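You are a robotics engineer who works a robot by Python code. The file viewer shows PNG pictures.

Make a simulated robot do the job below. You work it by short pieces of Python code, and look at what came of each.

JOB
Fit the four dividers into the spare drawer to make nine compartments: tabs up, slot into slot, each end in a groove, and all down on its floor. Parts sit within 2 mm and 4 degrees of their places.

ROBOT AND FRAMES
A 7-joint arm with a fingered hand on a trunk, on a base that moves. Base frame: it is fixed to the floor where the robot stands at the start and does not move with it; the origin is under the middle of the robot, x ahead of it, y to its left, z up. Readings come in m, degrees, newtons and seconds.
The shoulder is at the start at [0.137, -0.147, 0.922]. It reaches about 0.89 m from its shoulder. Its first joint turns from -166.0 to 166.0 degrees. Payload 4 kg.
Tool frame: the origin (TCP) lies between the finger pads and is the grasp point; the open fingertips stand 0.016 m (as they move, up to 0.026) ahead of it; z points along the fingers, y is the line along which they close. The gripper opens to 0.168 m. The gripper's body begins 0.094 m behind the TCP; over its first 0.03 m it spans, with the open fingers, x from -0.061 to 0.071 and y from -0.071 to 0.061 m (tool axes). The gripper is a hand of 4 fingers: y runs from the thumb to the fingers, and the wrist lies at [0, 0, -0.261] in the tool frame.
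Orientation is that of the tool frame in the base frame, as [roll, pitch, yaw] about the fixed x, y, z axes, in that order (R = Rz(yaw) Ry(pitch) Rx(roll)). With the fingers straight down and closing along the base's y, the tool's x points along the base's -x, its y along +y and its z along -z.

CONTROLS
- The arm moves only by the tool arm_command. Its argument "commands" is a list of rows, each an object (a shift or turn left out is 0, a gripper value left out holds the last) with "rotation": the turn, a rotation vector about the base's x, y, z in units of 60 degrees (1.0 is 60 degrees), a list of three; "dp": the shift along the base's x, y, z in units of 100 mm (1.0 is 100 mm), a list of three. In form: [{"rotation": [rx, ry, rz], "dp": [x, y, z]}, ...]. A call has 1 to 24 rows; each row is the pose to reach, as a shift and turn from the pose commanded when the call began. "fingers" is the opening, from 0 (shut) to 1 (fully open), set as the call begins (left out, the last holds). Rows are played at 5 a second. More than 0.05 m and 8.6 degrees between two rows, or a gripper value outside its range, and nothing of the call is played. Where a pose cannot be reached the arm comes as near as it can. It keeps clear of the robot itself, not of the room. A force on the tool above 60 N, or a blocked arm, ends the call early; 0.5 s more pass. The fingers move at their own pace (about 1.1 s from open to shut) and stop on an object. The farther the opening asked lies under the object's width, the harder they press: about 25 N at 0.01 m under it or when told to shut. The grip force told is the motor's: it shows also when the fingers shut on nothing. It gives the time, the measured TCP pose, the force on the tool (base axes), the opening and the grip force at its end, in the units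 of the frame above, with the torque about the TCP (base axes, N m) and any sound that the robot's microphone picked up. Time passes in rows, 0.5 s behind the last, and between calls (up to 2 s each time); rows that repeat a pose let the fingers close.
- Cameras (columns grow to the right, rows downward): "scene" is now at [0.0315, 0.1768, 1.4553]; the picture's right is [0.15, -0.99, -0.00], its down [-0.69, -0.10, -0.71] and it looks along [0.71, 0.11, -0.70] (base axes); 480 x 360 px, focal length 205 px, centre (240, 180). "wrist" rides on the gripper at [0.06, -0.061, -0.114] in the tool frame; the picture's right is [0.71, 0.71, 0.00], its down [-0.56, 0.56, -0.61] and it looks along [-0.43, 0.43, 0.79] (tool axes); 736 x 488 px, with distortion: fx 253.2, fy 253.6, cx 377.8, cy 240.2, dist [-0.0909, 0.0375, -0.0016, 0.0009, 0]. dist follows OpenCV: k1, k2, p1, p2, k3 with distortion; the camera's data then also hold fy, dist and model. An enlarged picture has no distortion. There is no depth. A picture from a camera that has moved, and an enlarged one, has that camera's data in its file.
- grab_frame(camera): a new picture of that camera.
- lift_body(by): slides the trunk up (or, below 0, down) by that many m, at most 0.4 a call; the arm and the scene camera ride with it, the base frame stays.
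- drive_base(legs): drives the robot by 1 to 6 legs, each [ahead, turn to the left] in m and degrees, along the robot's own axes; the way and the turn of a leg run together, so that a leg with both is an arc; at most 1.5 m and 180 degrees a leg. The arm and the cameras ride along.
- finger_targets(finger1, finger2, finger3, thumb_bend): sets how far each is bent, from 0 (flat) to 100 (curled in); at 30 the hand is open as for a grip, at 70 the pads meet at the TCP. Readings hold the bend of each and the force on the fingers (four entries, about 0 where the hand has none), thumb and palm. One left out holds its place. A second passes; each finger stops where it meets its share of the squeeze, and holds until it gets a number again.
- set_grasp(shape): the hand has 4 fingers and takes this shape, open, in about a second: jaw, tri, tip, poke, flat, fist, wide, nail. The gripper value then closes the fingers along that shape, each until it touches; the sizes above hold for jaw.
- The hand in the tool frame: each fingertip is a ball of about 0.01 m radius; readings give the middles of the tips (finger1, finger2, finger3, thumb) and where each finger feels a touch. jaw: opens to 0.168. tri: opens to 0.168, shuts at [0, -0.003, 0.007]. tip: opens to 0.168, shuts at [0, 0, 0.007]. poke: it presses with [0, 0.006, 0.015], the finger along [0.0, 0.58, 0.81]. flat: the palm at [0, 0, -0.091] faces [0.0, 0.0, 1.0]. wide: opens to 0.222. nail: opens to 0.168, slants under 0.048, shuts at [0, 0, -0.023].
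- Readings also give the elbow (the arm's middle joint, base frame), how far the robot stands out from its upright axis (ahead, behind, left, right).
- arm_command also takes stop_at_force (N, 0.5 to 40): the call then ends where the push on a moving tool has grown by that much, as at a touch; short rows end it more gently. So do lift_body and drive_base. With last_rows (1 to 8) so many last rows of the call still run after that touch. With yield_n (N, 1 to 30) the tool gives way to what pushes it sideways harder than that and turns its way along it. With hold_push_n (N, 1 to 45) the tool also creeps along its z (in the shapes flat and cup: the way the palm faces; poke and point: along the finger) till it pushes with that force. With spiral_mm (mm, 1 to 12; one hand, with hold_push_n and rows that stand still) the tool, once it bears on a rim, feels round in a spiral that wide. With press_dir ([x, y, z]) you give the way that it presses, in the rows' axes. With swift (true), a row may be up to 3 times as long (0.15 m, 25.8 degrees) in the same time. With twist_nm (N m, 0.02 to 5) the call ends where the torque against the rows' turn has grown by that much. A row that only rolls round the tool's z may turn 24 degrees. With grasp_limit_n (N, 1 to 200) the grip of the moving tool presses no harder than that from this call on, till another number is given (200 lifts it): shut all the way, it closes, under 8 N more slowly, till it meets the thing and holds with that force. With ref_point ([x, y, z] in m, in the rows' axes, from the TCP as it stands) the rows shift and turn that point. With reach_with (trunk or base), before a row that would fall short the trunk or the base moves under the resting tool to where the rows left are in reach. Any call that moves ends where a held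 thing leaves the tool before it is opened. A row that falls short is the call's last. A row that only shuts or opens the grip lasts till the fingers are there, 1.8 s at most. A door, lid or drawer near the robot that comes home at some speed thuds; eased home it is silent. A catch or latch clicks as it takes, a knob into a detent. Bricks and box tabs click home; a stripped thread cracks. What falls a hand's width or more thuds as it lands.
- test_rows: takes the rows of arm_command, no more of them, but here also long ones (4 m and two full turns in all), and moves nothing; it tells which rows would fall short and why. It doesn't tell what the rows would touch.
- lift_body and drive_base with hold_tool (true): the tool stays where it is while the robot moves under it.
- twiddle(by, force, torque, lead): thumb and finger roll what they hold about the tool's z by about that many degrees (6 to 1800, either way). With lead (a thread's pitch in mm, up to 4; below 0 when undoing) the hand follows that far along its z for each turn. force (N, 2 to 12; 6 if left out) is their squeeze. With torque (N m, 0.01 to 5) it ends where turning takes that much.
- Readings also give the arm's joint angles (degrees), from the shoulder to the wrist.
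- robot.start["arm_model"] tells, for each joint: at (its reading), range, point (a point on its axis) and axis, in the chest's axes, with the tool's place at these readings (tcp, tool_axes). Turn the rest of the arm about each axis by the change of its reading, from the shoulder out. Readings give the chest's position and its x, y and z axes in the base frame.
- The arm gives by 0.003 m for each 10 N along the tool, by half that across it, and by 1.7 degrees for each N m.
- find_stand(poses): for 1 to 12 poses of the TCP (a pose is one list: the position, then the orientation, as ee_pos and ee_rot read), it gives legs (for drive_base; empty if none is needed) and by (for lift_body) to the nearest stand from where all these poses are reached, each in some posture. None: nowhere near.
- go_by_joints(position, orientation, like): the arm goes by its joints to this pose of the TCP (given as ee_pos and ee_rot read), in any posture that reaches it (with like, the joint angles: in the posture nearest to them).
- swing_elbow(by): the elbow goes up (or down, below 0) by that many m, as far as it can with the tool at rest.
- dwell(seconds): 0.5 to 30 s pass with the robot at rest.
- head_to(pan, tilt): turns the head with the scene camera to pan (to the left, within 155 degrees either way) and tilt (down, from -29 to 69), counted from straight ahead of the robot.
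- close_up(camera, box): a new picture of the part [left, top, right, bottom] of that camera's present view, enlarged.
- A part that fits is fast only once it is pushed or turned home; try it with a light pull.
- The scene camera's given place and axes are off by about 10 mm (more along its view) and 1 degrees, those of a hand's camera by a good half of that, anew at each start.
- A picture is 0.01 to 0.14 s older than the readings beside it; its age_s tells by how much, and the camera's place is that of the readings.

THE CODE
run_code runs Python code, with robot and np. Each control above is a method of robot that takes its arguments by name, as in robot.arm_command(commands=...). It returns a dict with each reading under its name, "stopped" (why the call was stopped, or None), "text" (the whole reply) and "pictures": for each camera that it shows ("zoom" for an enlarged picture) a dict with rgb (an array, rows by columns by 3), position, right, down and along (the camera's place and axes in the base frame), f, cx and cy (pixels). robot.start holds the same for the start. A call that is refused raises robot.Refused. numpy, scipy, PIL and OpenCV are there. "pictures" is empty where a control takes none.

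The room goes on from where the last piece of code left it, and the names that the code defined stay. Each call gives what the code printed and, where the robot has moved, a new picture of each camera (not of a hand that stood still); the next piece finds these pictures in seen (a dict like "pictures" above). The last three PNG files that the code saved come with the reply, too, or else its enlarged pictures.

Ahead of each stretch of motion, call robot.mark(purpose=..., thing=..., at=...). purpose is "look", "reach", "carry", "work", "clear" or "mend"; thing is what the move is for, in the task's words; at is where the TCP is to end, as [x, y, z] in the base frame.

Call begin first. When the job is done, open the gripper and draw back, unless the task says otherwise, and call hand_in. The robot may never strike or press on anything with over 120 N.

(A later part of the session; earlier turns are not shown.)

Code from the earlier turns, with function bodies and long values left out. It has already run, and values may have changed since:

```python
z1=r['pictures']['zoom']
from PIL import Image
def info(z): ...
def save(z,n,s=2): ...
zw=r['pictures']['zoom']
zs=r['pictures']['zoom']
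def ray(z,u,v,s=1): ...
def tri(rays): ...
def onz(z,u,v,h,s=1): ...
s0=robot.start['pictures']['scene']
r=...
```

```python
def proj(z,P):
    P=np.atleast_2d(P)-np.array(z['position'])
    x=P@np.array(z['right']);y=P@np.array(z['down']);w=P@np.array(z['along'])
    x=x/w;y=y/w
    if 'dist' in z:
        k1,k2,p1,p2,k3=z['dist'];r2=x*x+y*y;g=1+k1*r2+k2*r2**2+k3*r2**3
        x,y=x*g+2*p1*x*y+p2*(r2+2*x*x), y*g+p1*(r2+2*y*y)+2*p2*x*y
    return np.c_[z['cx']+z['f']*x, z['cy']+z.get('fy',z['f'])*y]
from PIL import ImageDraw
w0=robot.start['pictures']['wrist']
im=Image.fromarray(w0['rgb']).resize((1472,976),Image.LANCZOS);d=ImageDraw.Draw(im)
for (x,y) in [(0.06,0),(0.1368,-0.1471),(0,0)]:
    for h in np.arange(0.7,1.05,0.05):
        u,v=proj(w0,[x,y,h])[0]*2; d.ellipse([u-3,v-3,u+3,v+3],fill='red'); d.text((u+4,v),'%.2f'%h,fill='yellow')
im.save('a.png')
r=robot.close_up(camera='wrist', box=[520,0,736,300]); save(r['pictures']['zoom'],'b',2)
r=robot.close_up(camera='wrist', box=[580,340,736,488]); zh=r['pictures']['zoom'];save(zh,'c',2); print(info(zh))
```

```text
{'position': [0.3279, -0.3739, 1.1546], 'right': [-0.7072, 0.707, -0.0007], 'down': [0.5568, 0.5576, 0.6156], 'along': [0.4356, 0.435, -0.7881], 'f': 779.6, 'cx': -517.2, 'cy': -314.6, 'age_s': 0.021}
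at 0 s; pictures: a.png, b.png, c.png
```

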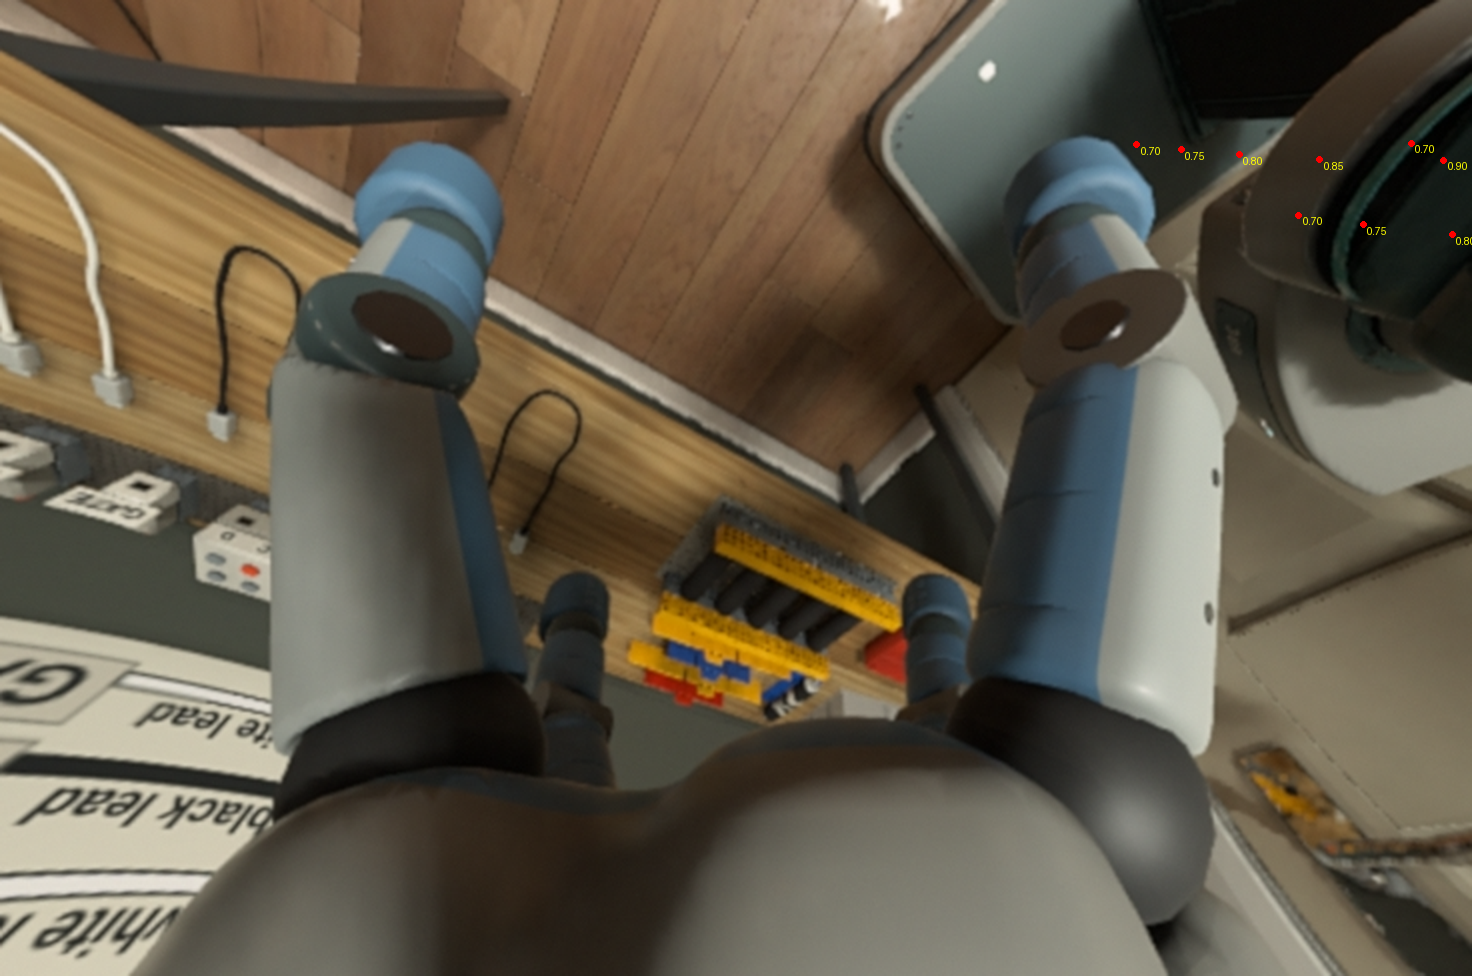

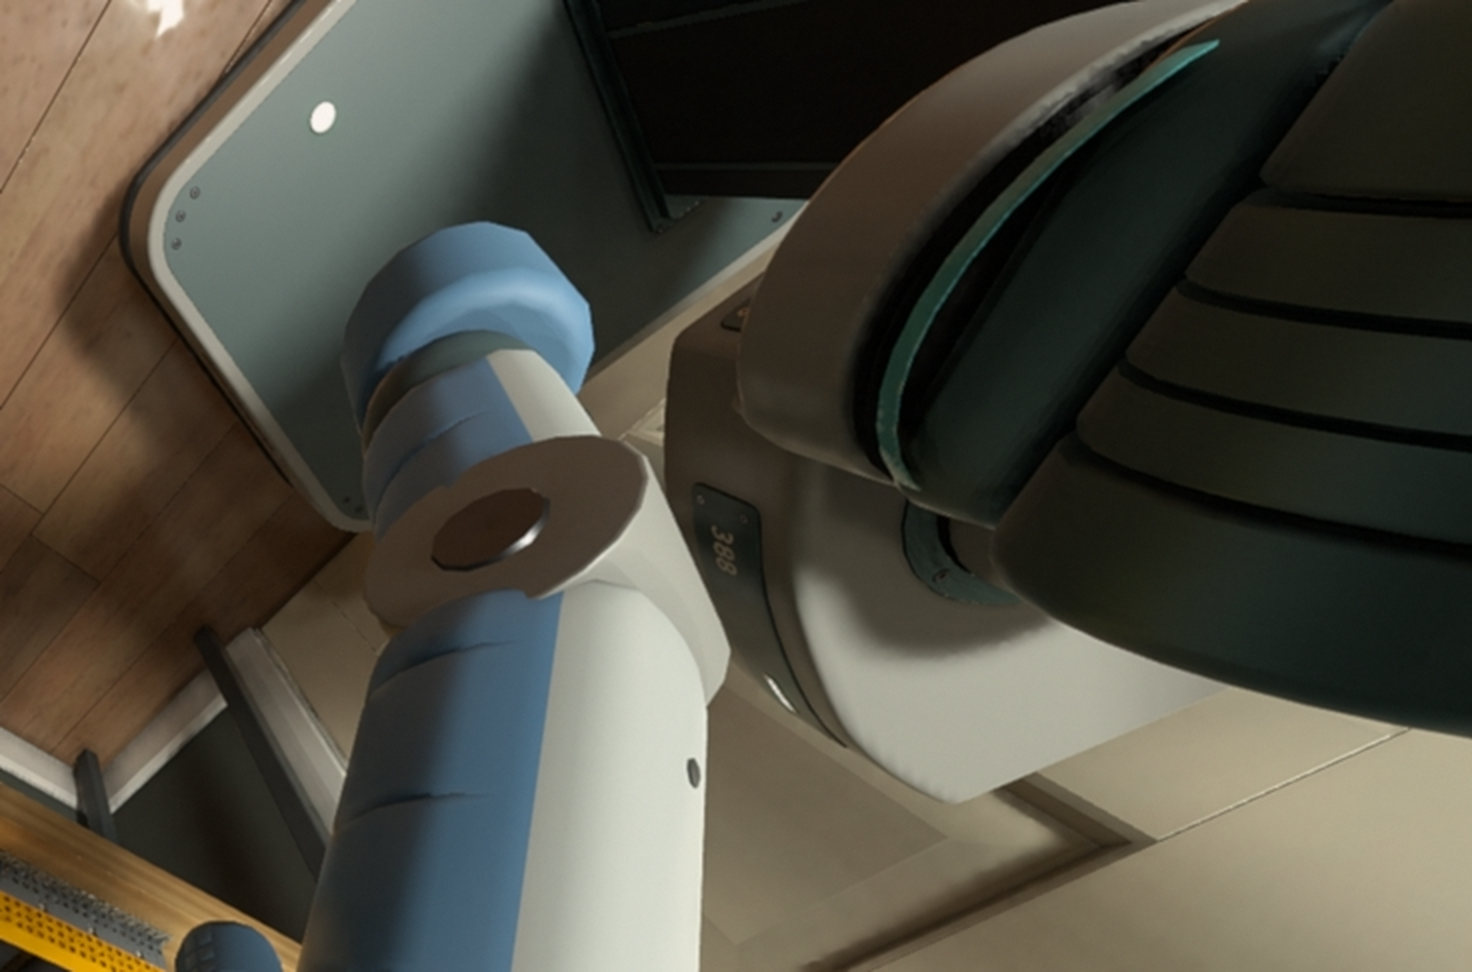

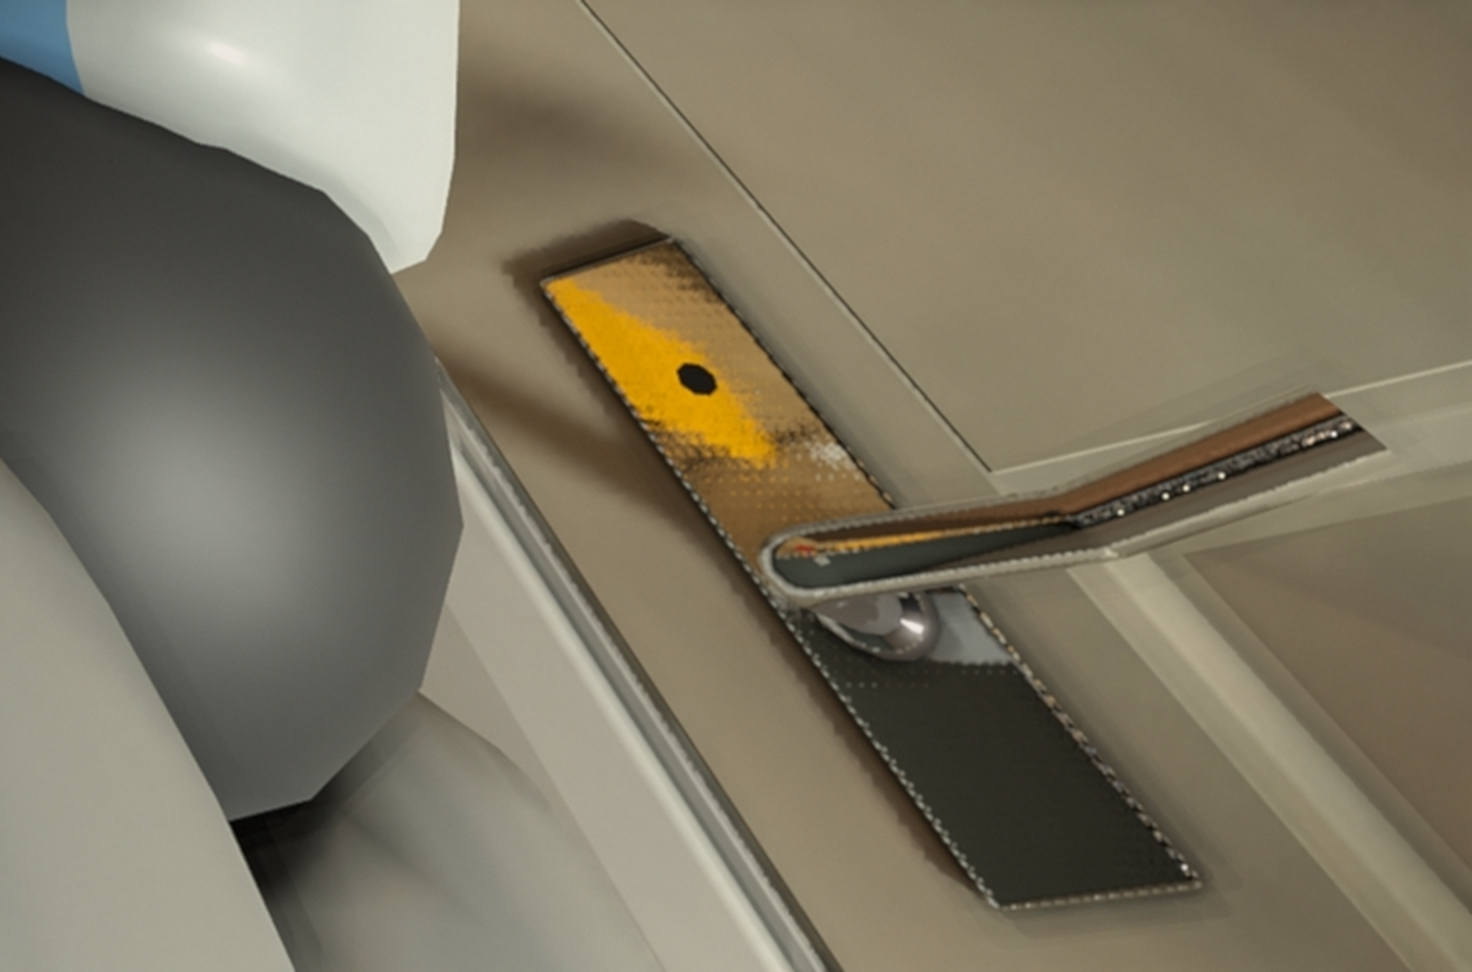

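```python
print(tri([ray(s0,607,632,3),ray(zh,790,575,2)]),tri([ray(s0,590,760,3),ray(zh,1350,425,2)]))
from scipy.spatial.transform import Rotation as Rot
from scipy.optimize import least_squares
AM=robot.start['arm_model']
def fk(q,chest=np.array([0,0,1.0023]),Rc=np.eye(3)):
    R=np.eye(3);t=np.zeros(3);pts=[]
    for i in range(7):
        p=np.array(AM['point'][i]);a=np.array(AM['axis'][i]);a=a/np.linalg.norm(a)
        pts.append(chest+Rc@(R@p+t))
        Ri=Rot.from_rotvec(a*np.radians(q[i]-AM['at'][i])).as_matrix()
        t=R@(p-Ri@p)+t;R=R@Ri
    return chest+Rc@(R@np.array(AM['tcp'])+t), Rc@R@np.array(AM['tool_axes']).T, np.array(pts)
def Rdown(yaw): return Rot.from_euler('xyz',[180,0,yaw],degrees=True).as_matrix()
lo=np.array(AM['range'])[:,0];hi=np.array(AM['range'])[:,1]
def ik(P,R,q0,chest,Rc):
    def f(q):
        p,Rq,_=fk(q,chest,Rc)
        return np.r_[(p-P)*1000,Rot.from_matrix(Rq@R.T).as_rotvec()*300,(q-q0)*0.003]
    s=least_squares(f,np.clip(q0,lo+1,hi-1),bounds=(lo,hi));return s.x,np.linalg.norm(s.fun[:6])
print(fk(AM['at']))
for bx,by,hd,dz in [(0.2,0.0,0,0),(0.22,0.01,8,0),(0.22,0.01,8,0.08),(0.24,0.01,8,0.08)]:
    print(bx,by,hd,dz)
    ch=np.array([bx,by,1.0023+dz]);Rc=Rot.from_euler('z',hd,degrees=True).as_matrix()
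    for P in ([0.79,-0.03,0.855],[0.79,-0.03,0.92],[0.69,-0.055,0.855],[0.73,0.24,0.855],[0.73,0.24,0.92],[0.69,0.28,0.92]):
        q,e=ik(np.array(P),Rdown(190),np.array([30,-40,40,60,0,90,-100.]),ch,Rc)
        print(P,np.round(q),round(e,2),np.round(fk(q,ch,Rc)[2][[1,3]],2).tolist())
```

```text
(array([0.3417, 0.3233, 1.024 ]), [np.float64(0.0024272514281731376), np.float64(0.002427251428173073)]) (array([0.229 , 0.3046, 1.0196]), [np.float64(0.00263633498101408), np.float64(0.002636334981014122)])
(array([ 0.3898, -0.3139,  1.0413]), array([[-1.    , -0.0001,  0.    ],
       [-0.0001,  1.    , -0.0001],
       [ 0.    , -0.0001, -1.    ]]), array([[ 0.06  ,  0.    ,  0.8426],
       [ 0.1368, -0.1471,  0.9226],
       [ 0.1368, -0.1471,  1.0024],
       [ 0.1544, -0.1618,  1.2661],
       [ 0.3167, -0.2974,  1.3021],
       [ 0.3898, -0.3139,  1.3021],
       [ 0.3898, -0.3139,  1.2321]]))
0.2 0.0 0 0
[0.79, -0.03, 0.855] [ 45. -57.  27.  91.  -0.  62. -88.] 0.0 [[0.38, -0.12, 0.92], [0.53, -0.09, 1.22]]
[0.79, -0.03, 0.92] [ 43. -54.  22.  85.  -0.  73. -89.] 0.0 [[0.38, -0.11, 0.92], [0.51, -0.09, 1.23]]
[0.69, -0.055, 0.855] [ 54. -67.  11. 114.  -0.  55. -87.] 0.0 [[0.36, -0.13, 0.92], [0.44, -0.11, 1.25]]
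[0.73, 0.24, 0.855] [ 26. -70.  33.  82.  -0.  65. -56.] 0.0 [[0.41, -0.07, 0.92], [0.53, 0.05, 1.2]]
[0.73, 0.24, 0.92] [ 23. -67.  28.  77.  -0.  75. -56.] 0.0 [[0.41, -0.06, 0.92], [0.52, 0.04, 1.22]]
[0.69, 0.28, 0.92] [ 21. -72.  27.  78.  -0.  75. -49.] 0.0 [[0.42, -0.06, 0.92], [0.51, 0.06, 1.22]]
0.22 0.01 8 0
[0.79, -0.03, 0.855] [ 52. -54.  22.  98.  -0.  59. -90.] 0.0 [[0.4, -0.1, 0.92], [0.53, -0.08, 1.23]]
[0.79, -0.03, 0.92] [ 50. -52.  17.  93.  -0.  70. -91.] 0.0 [[0.4, -0.09, 0.92], [0.51, -0.08, 1.24]]
[0.69, -0.055, 0.855] [ 60. -62.   6. 121.  -0.  53. -90.] 0.0 [[0.38, -0.11, 0.92], [0.44, -0.1, 1.26]]
[0.73, 0.24, 0.855] [ 34. -70.  27.  91.  -0.  62. -56.] 0.0 [[0.43, -0.05, 0.92], [0.54, 0.05, 1.22]]
[0.73, 0.24, 0.92] [ 31. -67.  21.  86.  -0.  72. -56.] 0.0 [[0.43, -0.05, 0.92], [0.53, 0.04, 1.23]]
[0.69, 0.28, 0.92] [ 29. -72.  21.  87.  -0.  72. -49.] 0.0 [[0.43, -0.04, 0.92], [0.51, 0.06, 1.24]]
0.22 0.01 8 0.08
[0.79, -0.03, 0.855] [ 54. -57.  32. 101.  -0.  47. -90.] 0.0 [[0.39, -0.1, 1.0], [0.56, -0.07, 1.29]]
[0.79, -0.03, 0.92] [ 53. -55.  24.  99.  -0.  57. -90.] 0.0 [[0.4, -0.1, 1.0], [0.53, -0.07, 1.31]]
[0.69, -0.055, 0.855] [ 62. -65.  18. 124.  -0.  38. -89.] 0.0 [[0.38, -0.12, 1.0], [0.49, -0.09, 1.32]]
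[0.73, 0.24, 0.855] [ 36. -73.  36.  94.  -0.  50. -55.] 0.0 [[0.43, -0.06, 1.0], [0.56, 0.07, 1.27]]
[0.73, 0.24, 0.92] [ 34. -71.  29.  92.  -0.  59. -56.] 0.0 [[0.43, -0.06, 1.0], [0.54, 0.05, 1.3]]
[0.69, 0.28, 0.92] [ 32. -76.  28.  93.  -0.  59. -48.] 0.0 [[0.43, -0.05, 1.0], [0.53, 0.07, 1.3]]
0.24 0.01 8 0.08
[0.79, -0.03, 0.855] [ 56. -59.  29. 106.  -0.  45. -89.] 0.0 [[0.41, -0.1, 1.0], [0.57, -0.07, 1.29]]
[0.79, -0.03, 0.92] [ 54. -57.  21. 104.  -0.  55. -89.] 0.0 [[0.41, -0.1, 1.0], [0.54, -0.08, 1.31]]
[0.69, -0.055, 0.855] [ 63. -67.  15. 129.  -0.  36. -88.] 0.0 [[0.4, -0.12, 1.0], [0.5, -0.1, 1.33]]
[0.73, 0.24, 0.855] [ 37. -76.  34.  97.  -0.  49. -53.] 0.0 [[0.44, -0.06, 1.0], [0.57, 0.07, 1.28]]
[0.73, 0.24, 0.92] [ 35. -74.  26.  95.  -0.  58. -54.] 0.0 [[0.45, -0.06, 1.0], [0.55, 0.05, 1.3]]
[0.69, 0.28, 0.92] [ 33. -79.  26.  96.  -0.  58. -46.] 0.0 [[0.45, -0.05, 1.0], [0.54, 0.07, 1.3]]
at 0 s; pictures: none, as the robot has not moved
```

```python
robot.mark(purpose='reach', thing='blue divider', at=[0.59,-0.314,1.039])
r=robot.drive_base(legs=[[0.2,0]]); print(r['text']); R0=r
```

```text
time_s: 1.8
ee_pos: [0.5876, -0.3146, 1.0409]
ee_rot: [180.0, 0.1, 179.9]
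contact_force: [-0.5, -0.4, 0.3]
moment: [0.0, -0.02, 0.02]
finger_gap: 0.168
finger_force: 0.0
shape: jaw
bend: [30.0, 30.0, 30.0, 30.0]
finger forces: [0.0, 0.1, 0.1, 0.1, 0.1, 0.0]
fingertips: [[0.093, 0.0002, 0.0063], [0.0, 0.093, 0.0068], [-0.0925, -0.0002, 0.0073], [0.0003, -0.0933, 0.0069]]
joint angles: [62.5, -22.6, -2.8, 92.8, -27.2, 90.0, -102.7]
elbow: [0.3537, -0.1634, 1.265]
trunk travel left (down, up): [-0.485, 0.105]
robot x, y, heading: [0.1988, 0.0021, 0.1]
stands out: [0.495, 0.255, 0.267, 0.419]
chest position: [0.1987, 0.0001, 1.0]
chest axes: [[1.0, 0.0, -0.0003], [0.0, 1.0, 0.0001], [0.0003, -0.0001, 1.0]]
head pan, tilt: [8.6, 44.5]
at 2 s; pictures: scene, wrist
```

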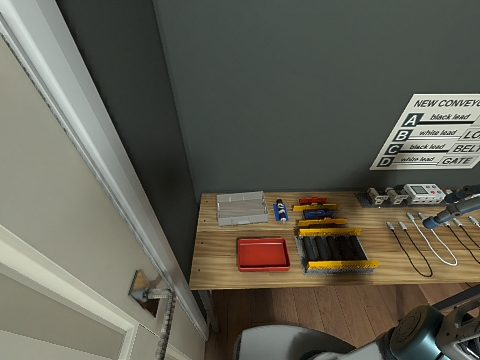

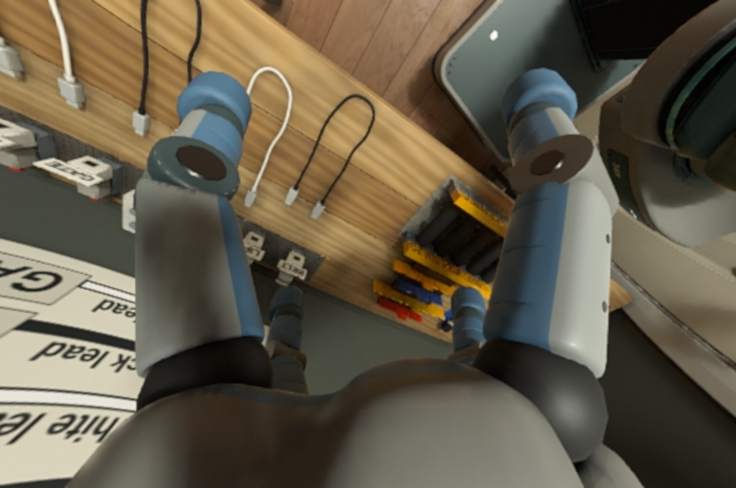

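```python
s1=seen['scene'];w1=seen['wrist']
r=robot.close_up(camera='scene', box=[212,184,276,232]); z3=r['pictures']['zoom']
r=robot.close_up(camera='scene', box=[288,189,352,237]); z4=r['pictures']['zoom']
r=robot.close_up(camera='wrist', box=[355,250,475,330]); z5=r['pictures']['zoom']
save(z3,'a',3);save(z4,'b',3);save(z5,'c',2)
for z in (z3,z4,z5): print(info(z))
```

```text
{'position': [0.2296, 0.1768, 1.4553], 'right': [0.1499, -0.9887, -0.0001], 'down': [-0.6927, -0.1049, -0.7136], 'along': [0.7055, 0.1071, -0.7006], 'f': 1540.6, 'cx': 210.0, 'cy': -30.0, 'age_s': 0.044}
{'position': [0.2296, 0.1768, 1.4553], 'right': [0.1499, -0.9887, -0.0001], 'down': [-0.6927, -0.1049, -0.7136], 'along': [0.7055, 0.1071, -0.7006], 'f': 1540.6, 'cx': -360.0, 'cy': -67.5, 'age_s': 0.044}
{'position': [0.5259, -0.3749, 1.155], 'right': [-0.7074, 0.7068, 0.0002], 'down': [0.5578, 0.5582, 0.6143], 'along': [0.4341, 0.4347, -0.7891], 'f': 1499.4, 'cx': 141.7, 'cy': -58.1, 'age_s': 0.026}
at 2 s; pictures: a.png, b.png, c.png
```

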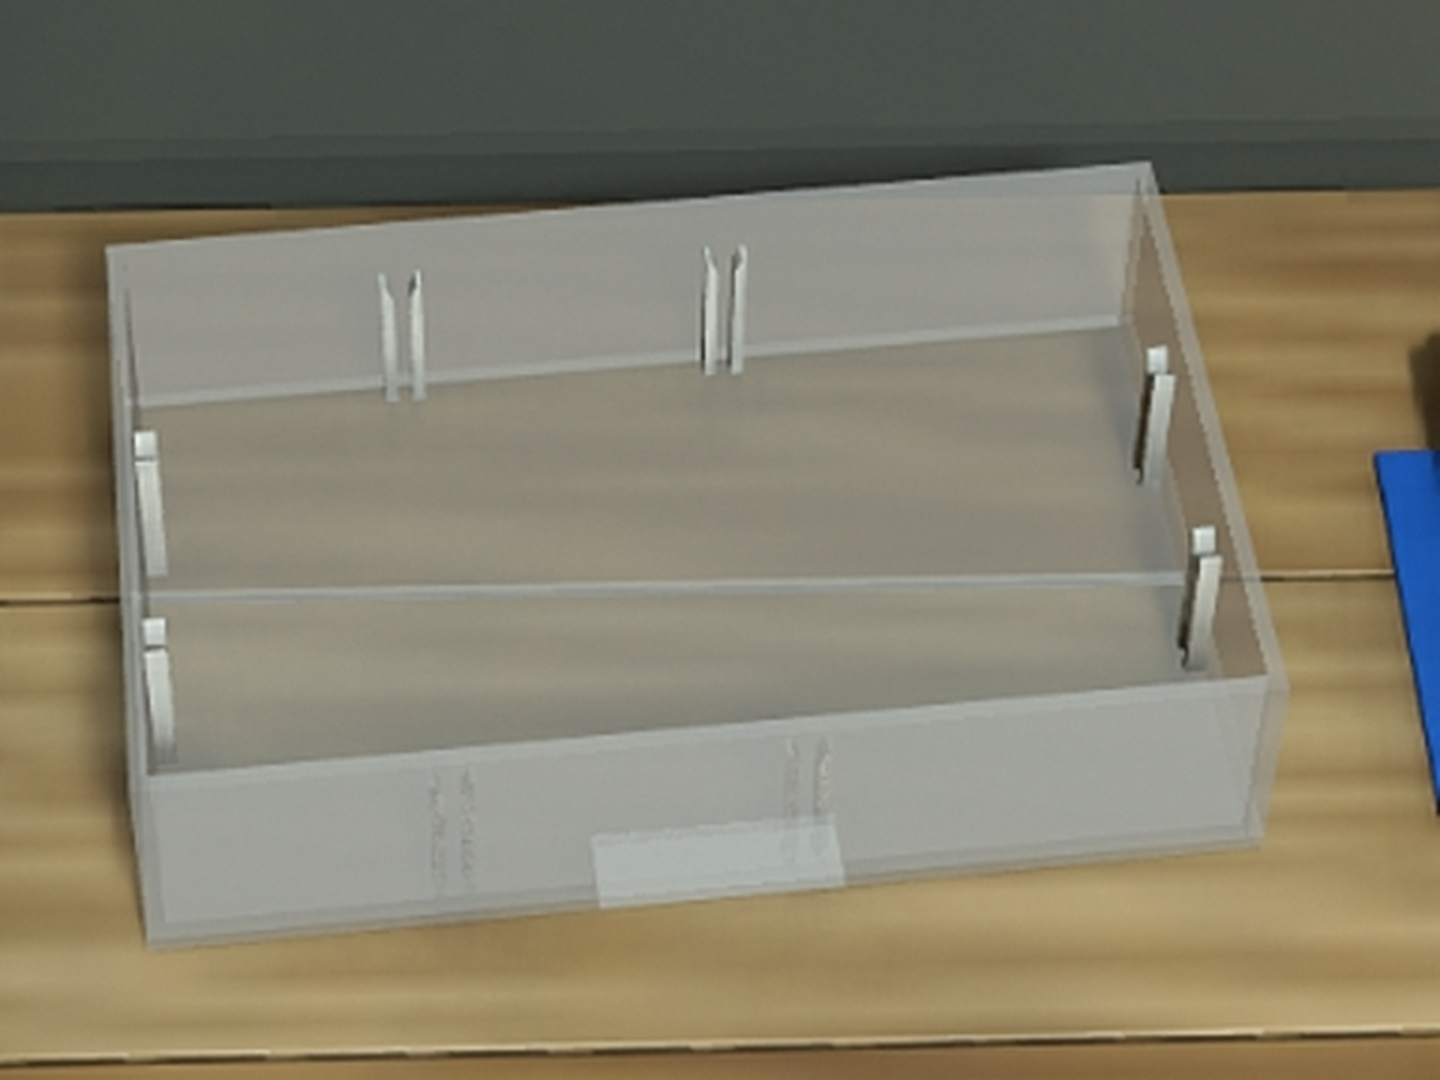

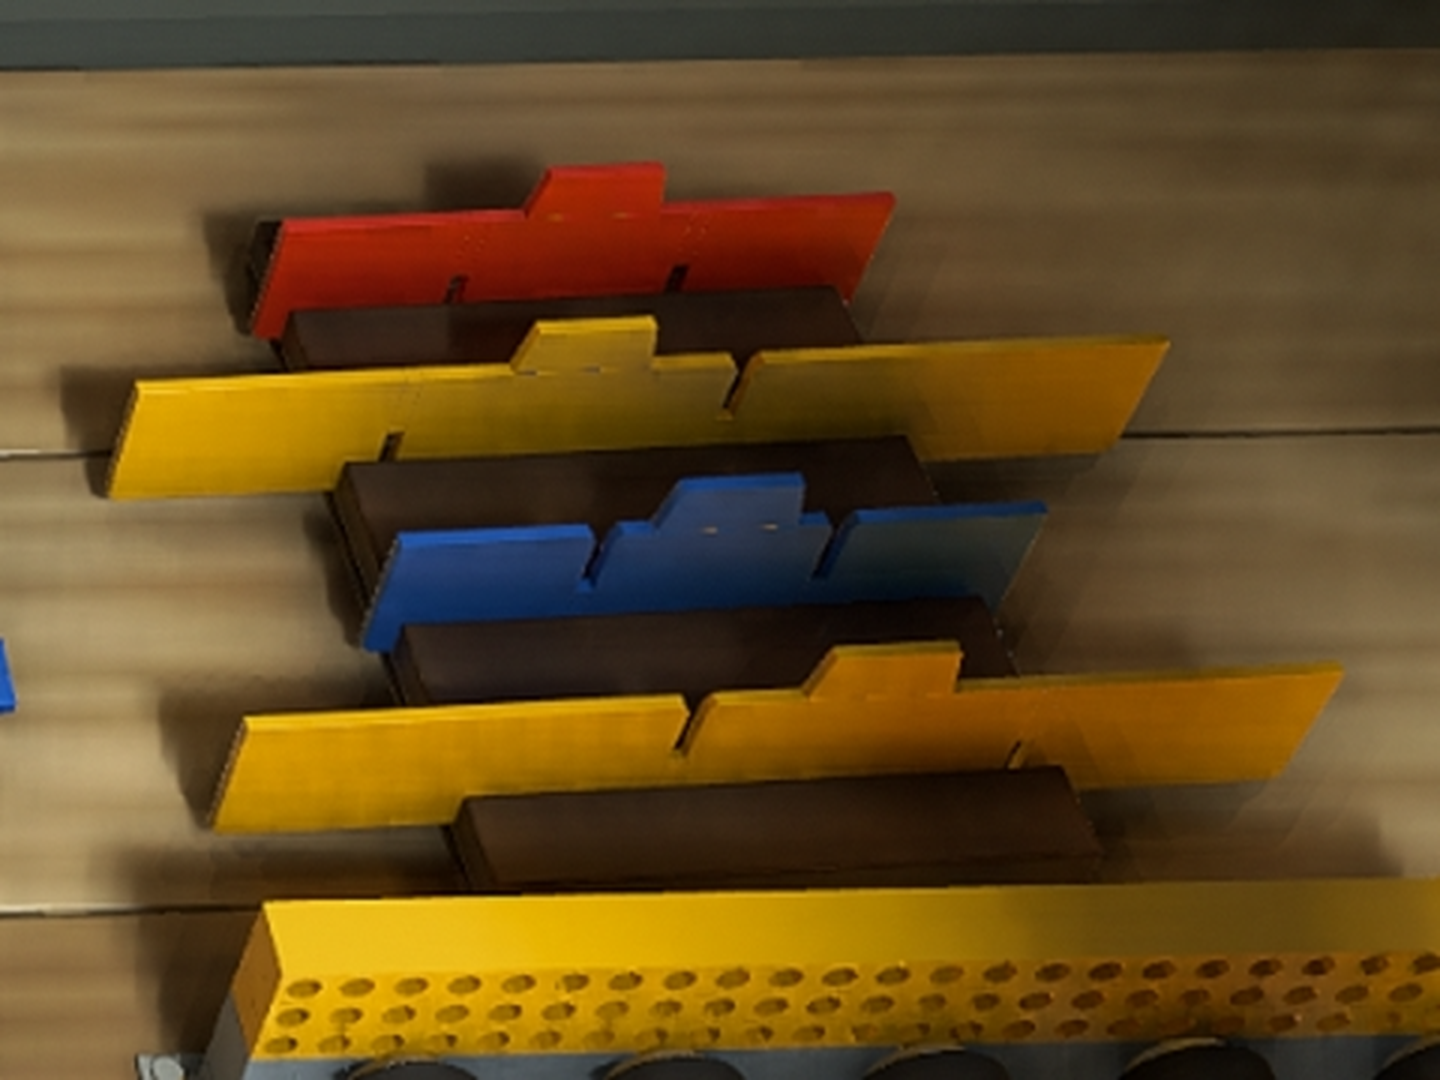

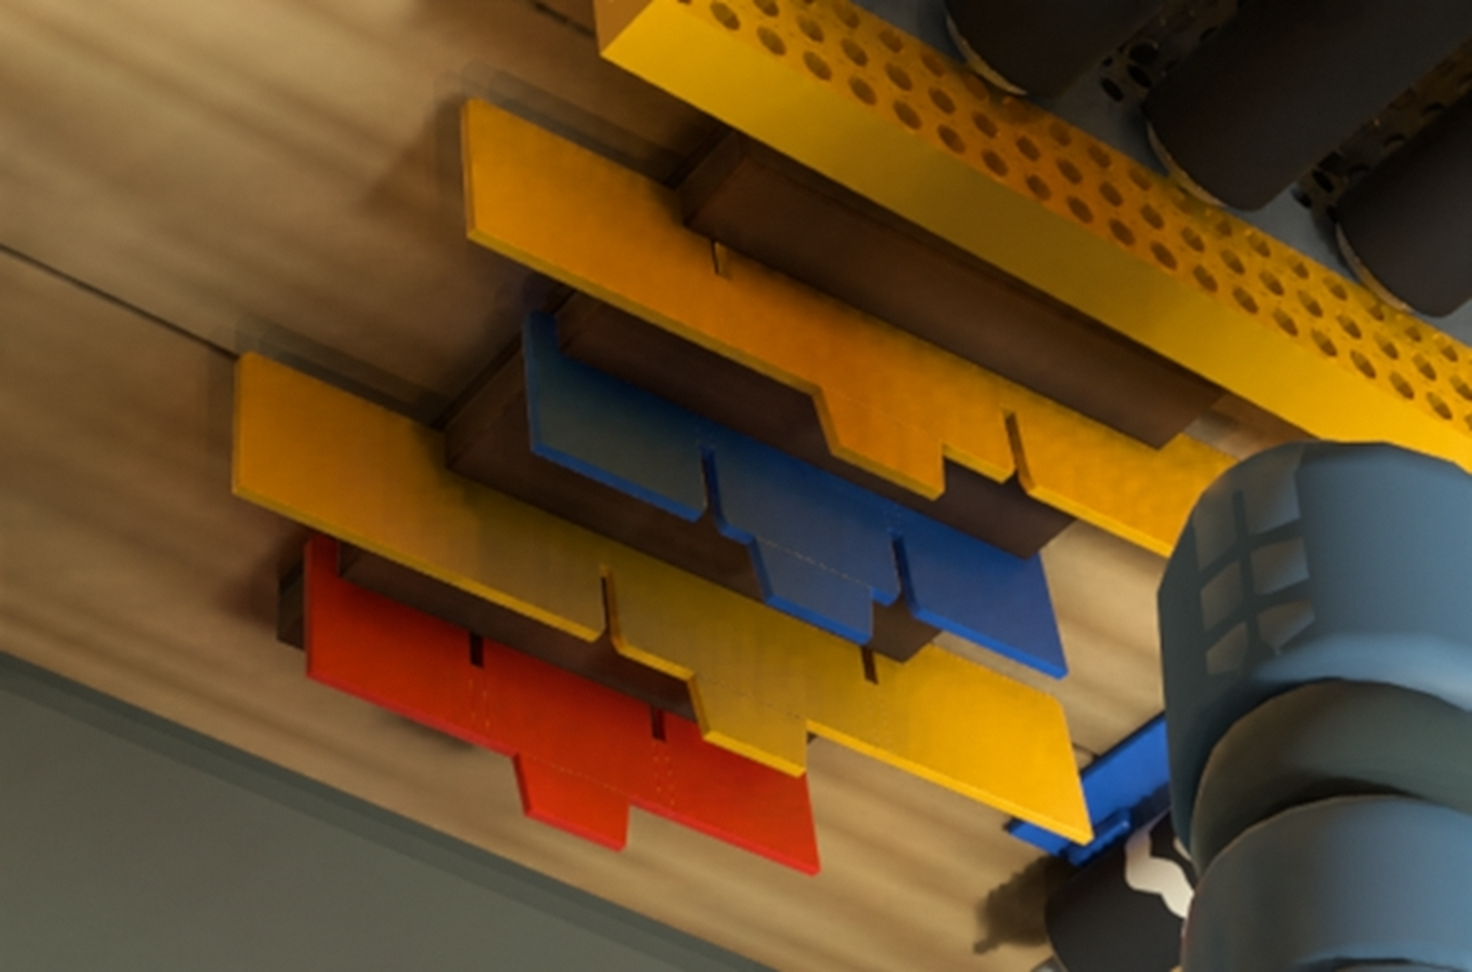

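```python
r=robot.close_up(camera='scene', box=[360,80,480,180]); z6=r['pictures']['zoom']
r=robot.close_up(camera='wrist', box=[0,190,200,440]); z7=r['pictures']['zoom']
save(z6,'a',3);save(z7,'b',2);save(w0,'c',2)
print(info(z6),info(z7))
```

```text
{'position': [0.2296, 0.1768, 1.4553], 'right': [0.1499, -0.9887, -0.0001], 'down': [-0.6927, -0.1049, -0.7136], 'along': [0.7055, 0.1071, -0.7006], 'f': 739.5, 'cx': -384.0, 'cy': 360.0, 'age_s': 0.044} {'position': [0.5259, -0.3749, 1.155], 'right': [-0.7074, 0.7068, 0.0002], 'down': [0.5578, 0.5582, 0.6143], 'along': [0.4341, 0.4347, -0.7891], 'f': 464.7, 'cx': 889.3, 'cy': 96.2, 'age_s': 0.026}
at 2 s; pictures: a.png, b.png, c.png
```

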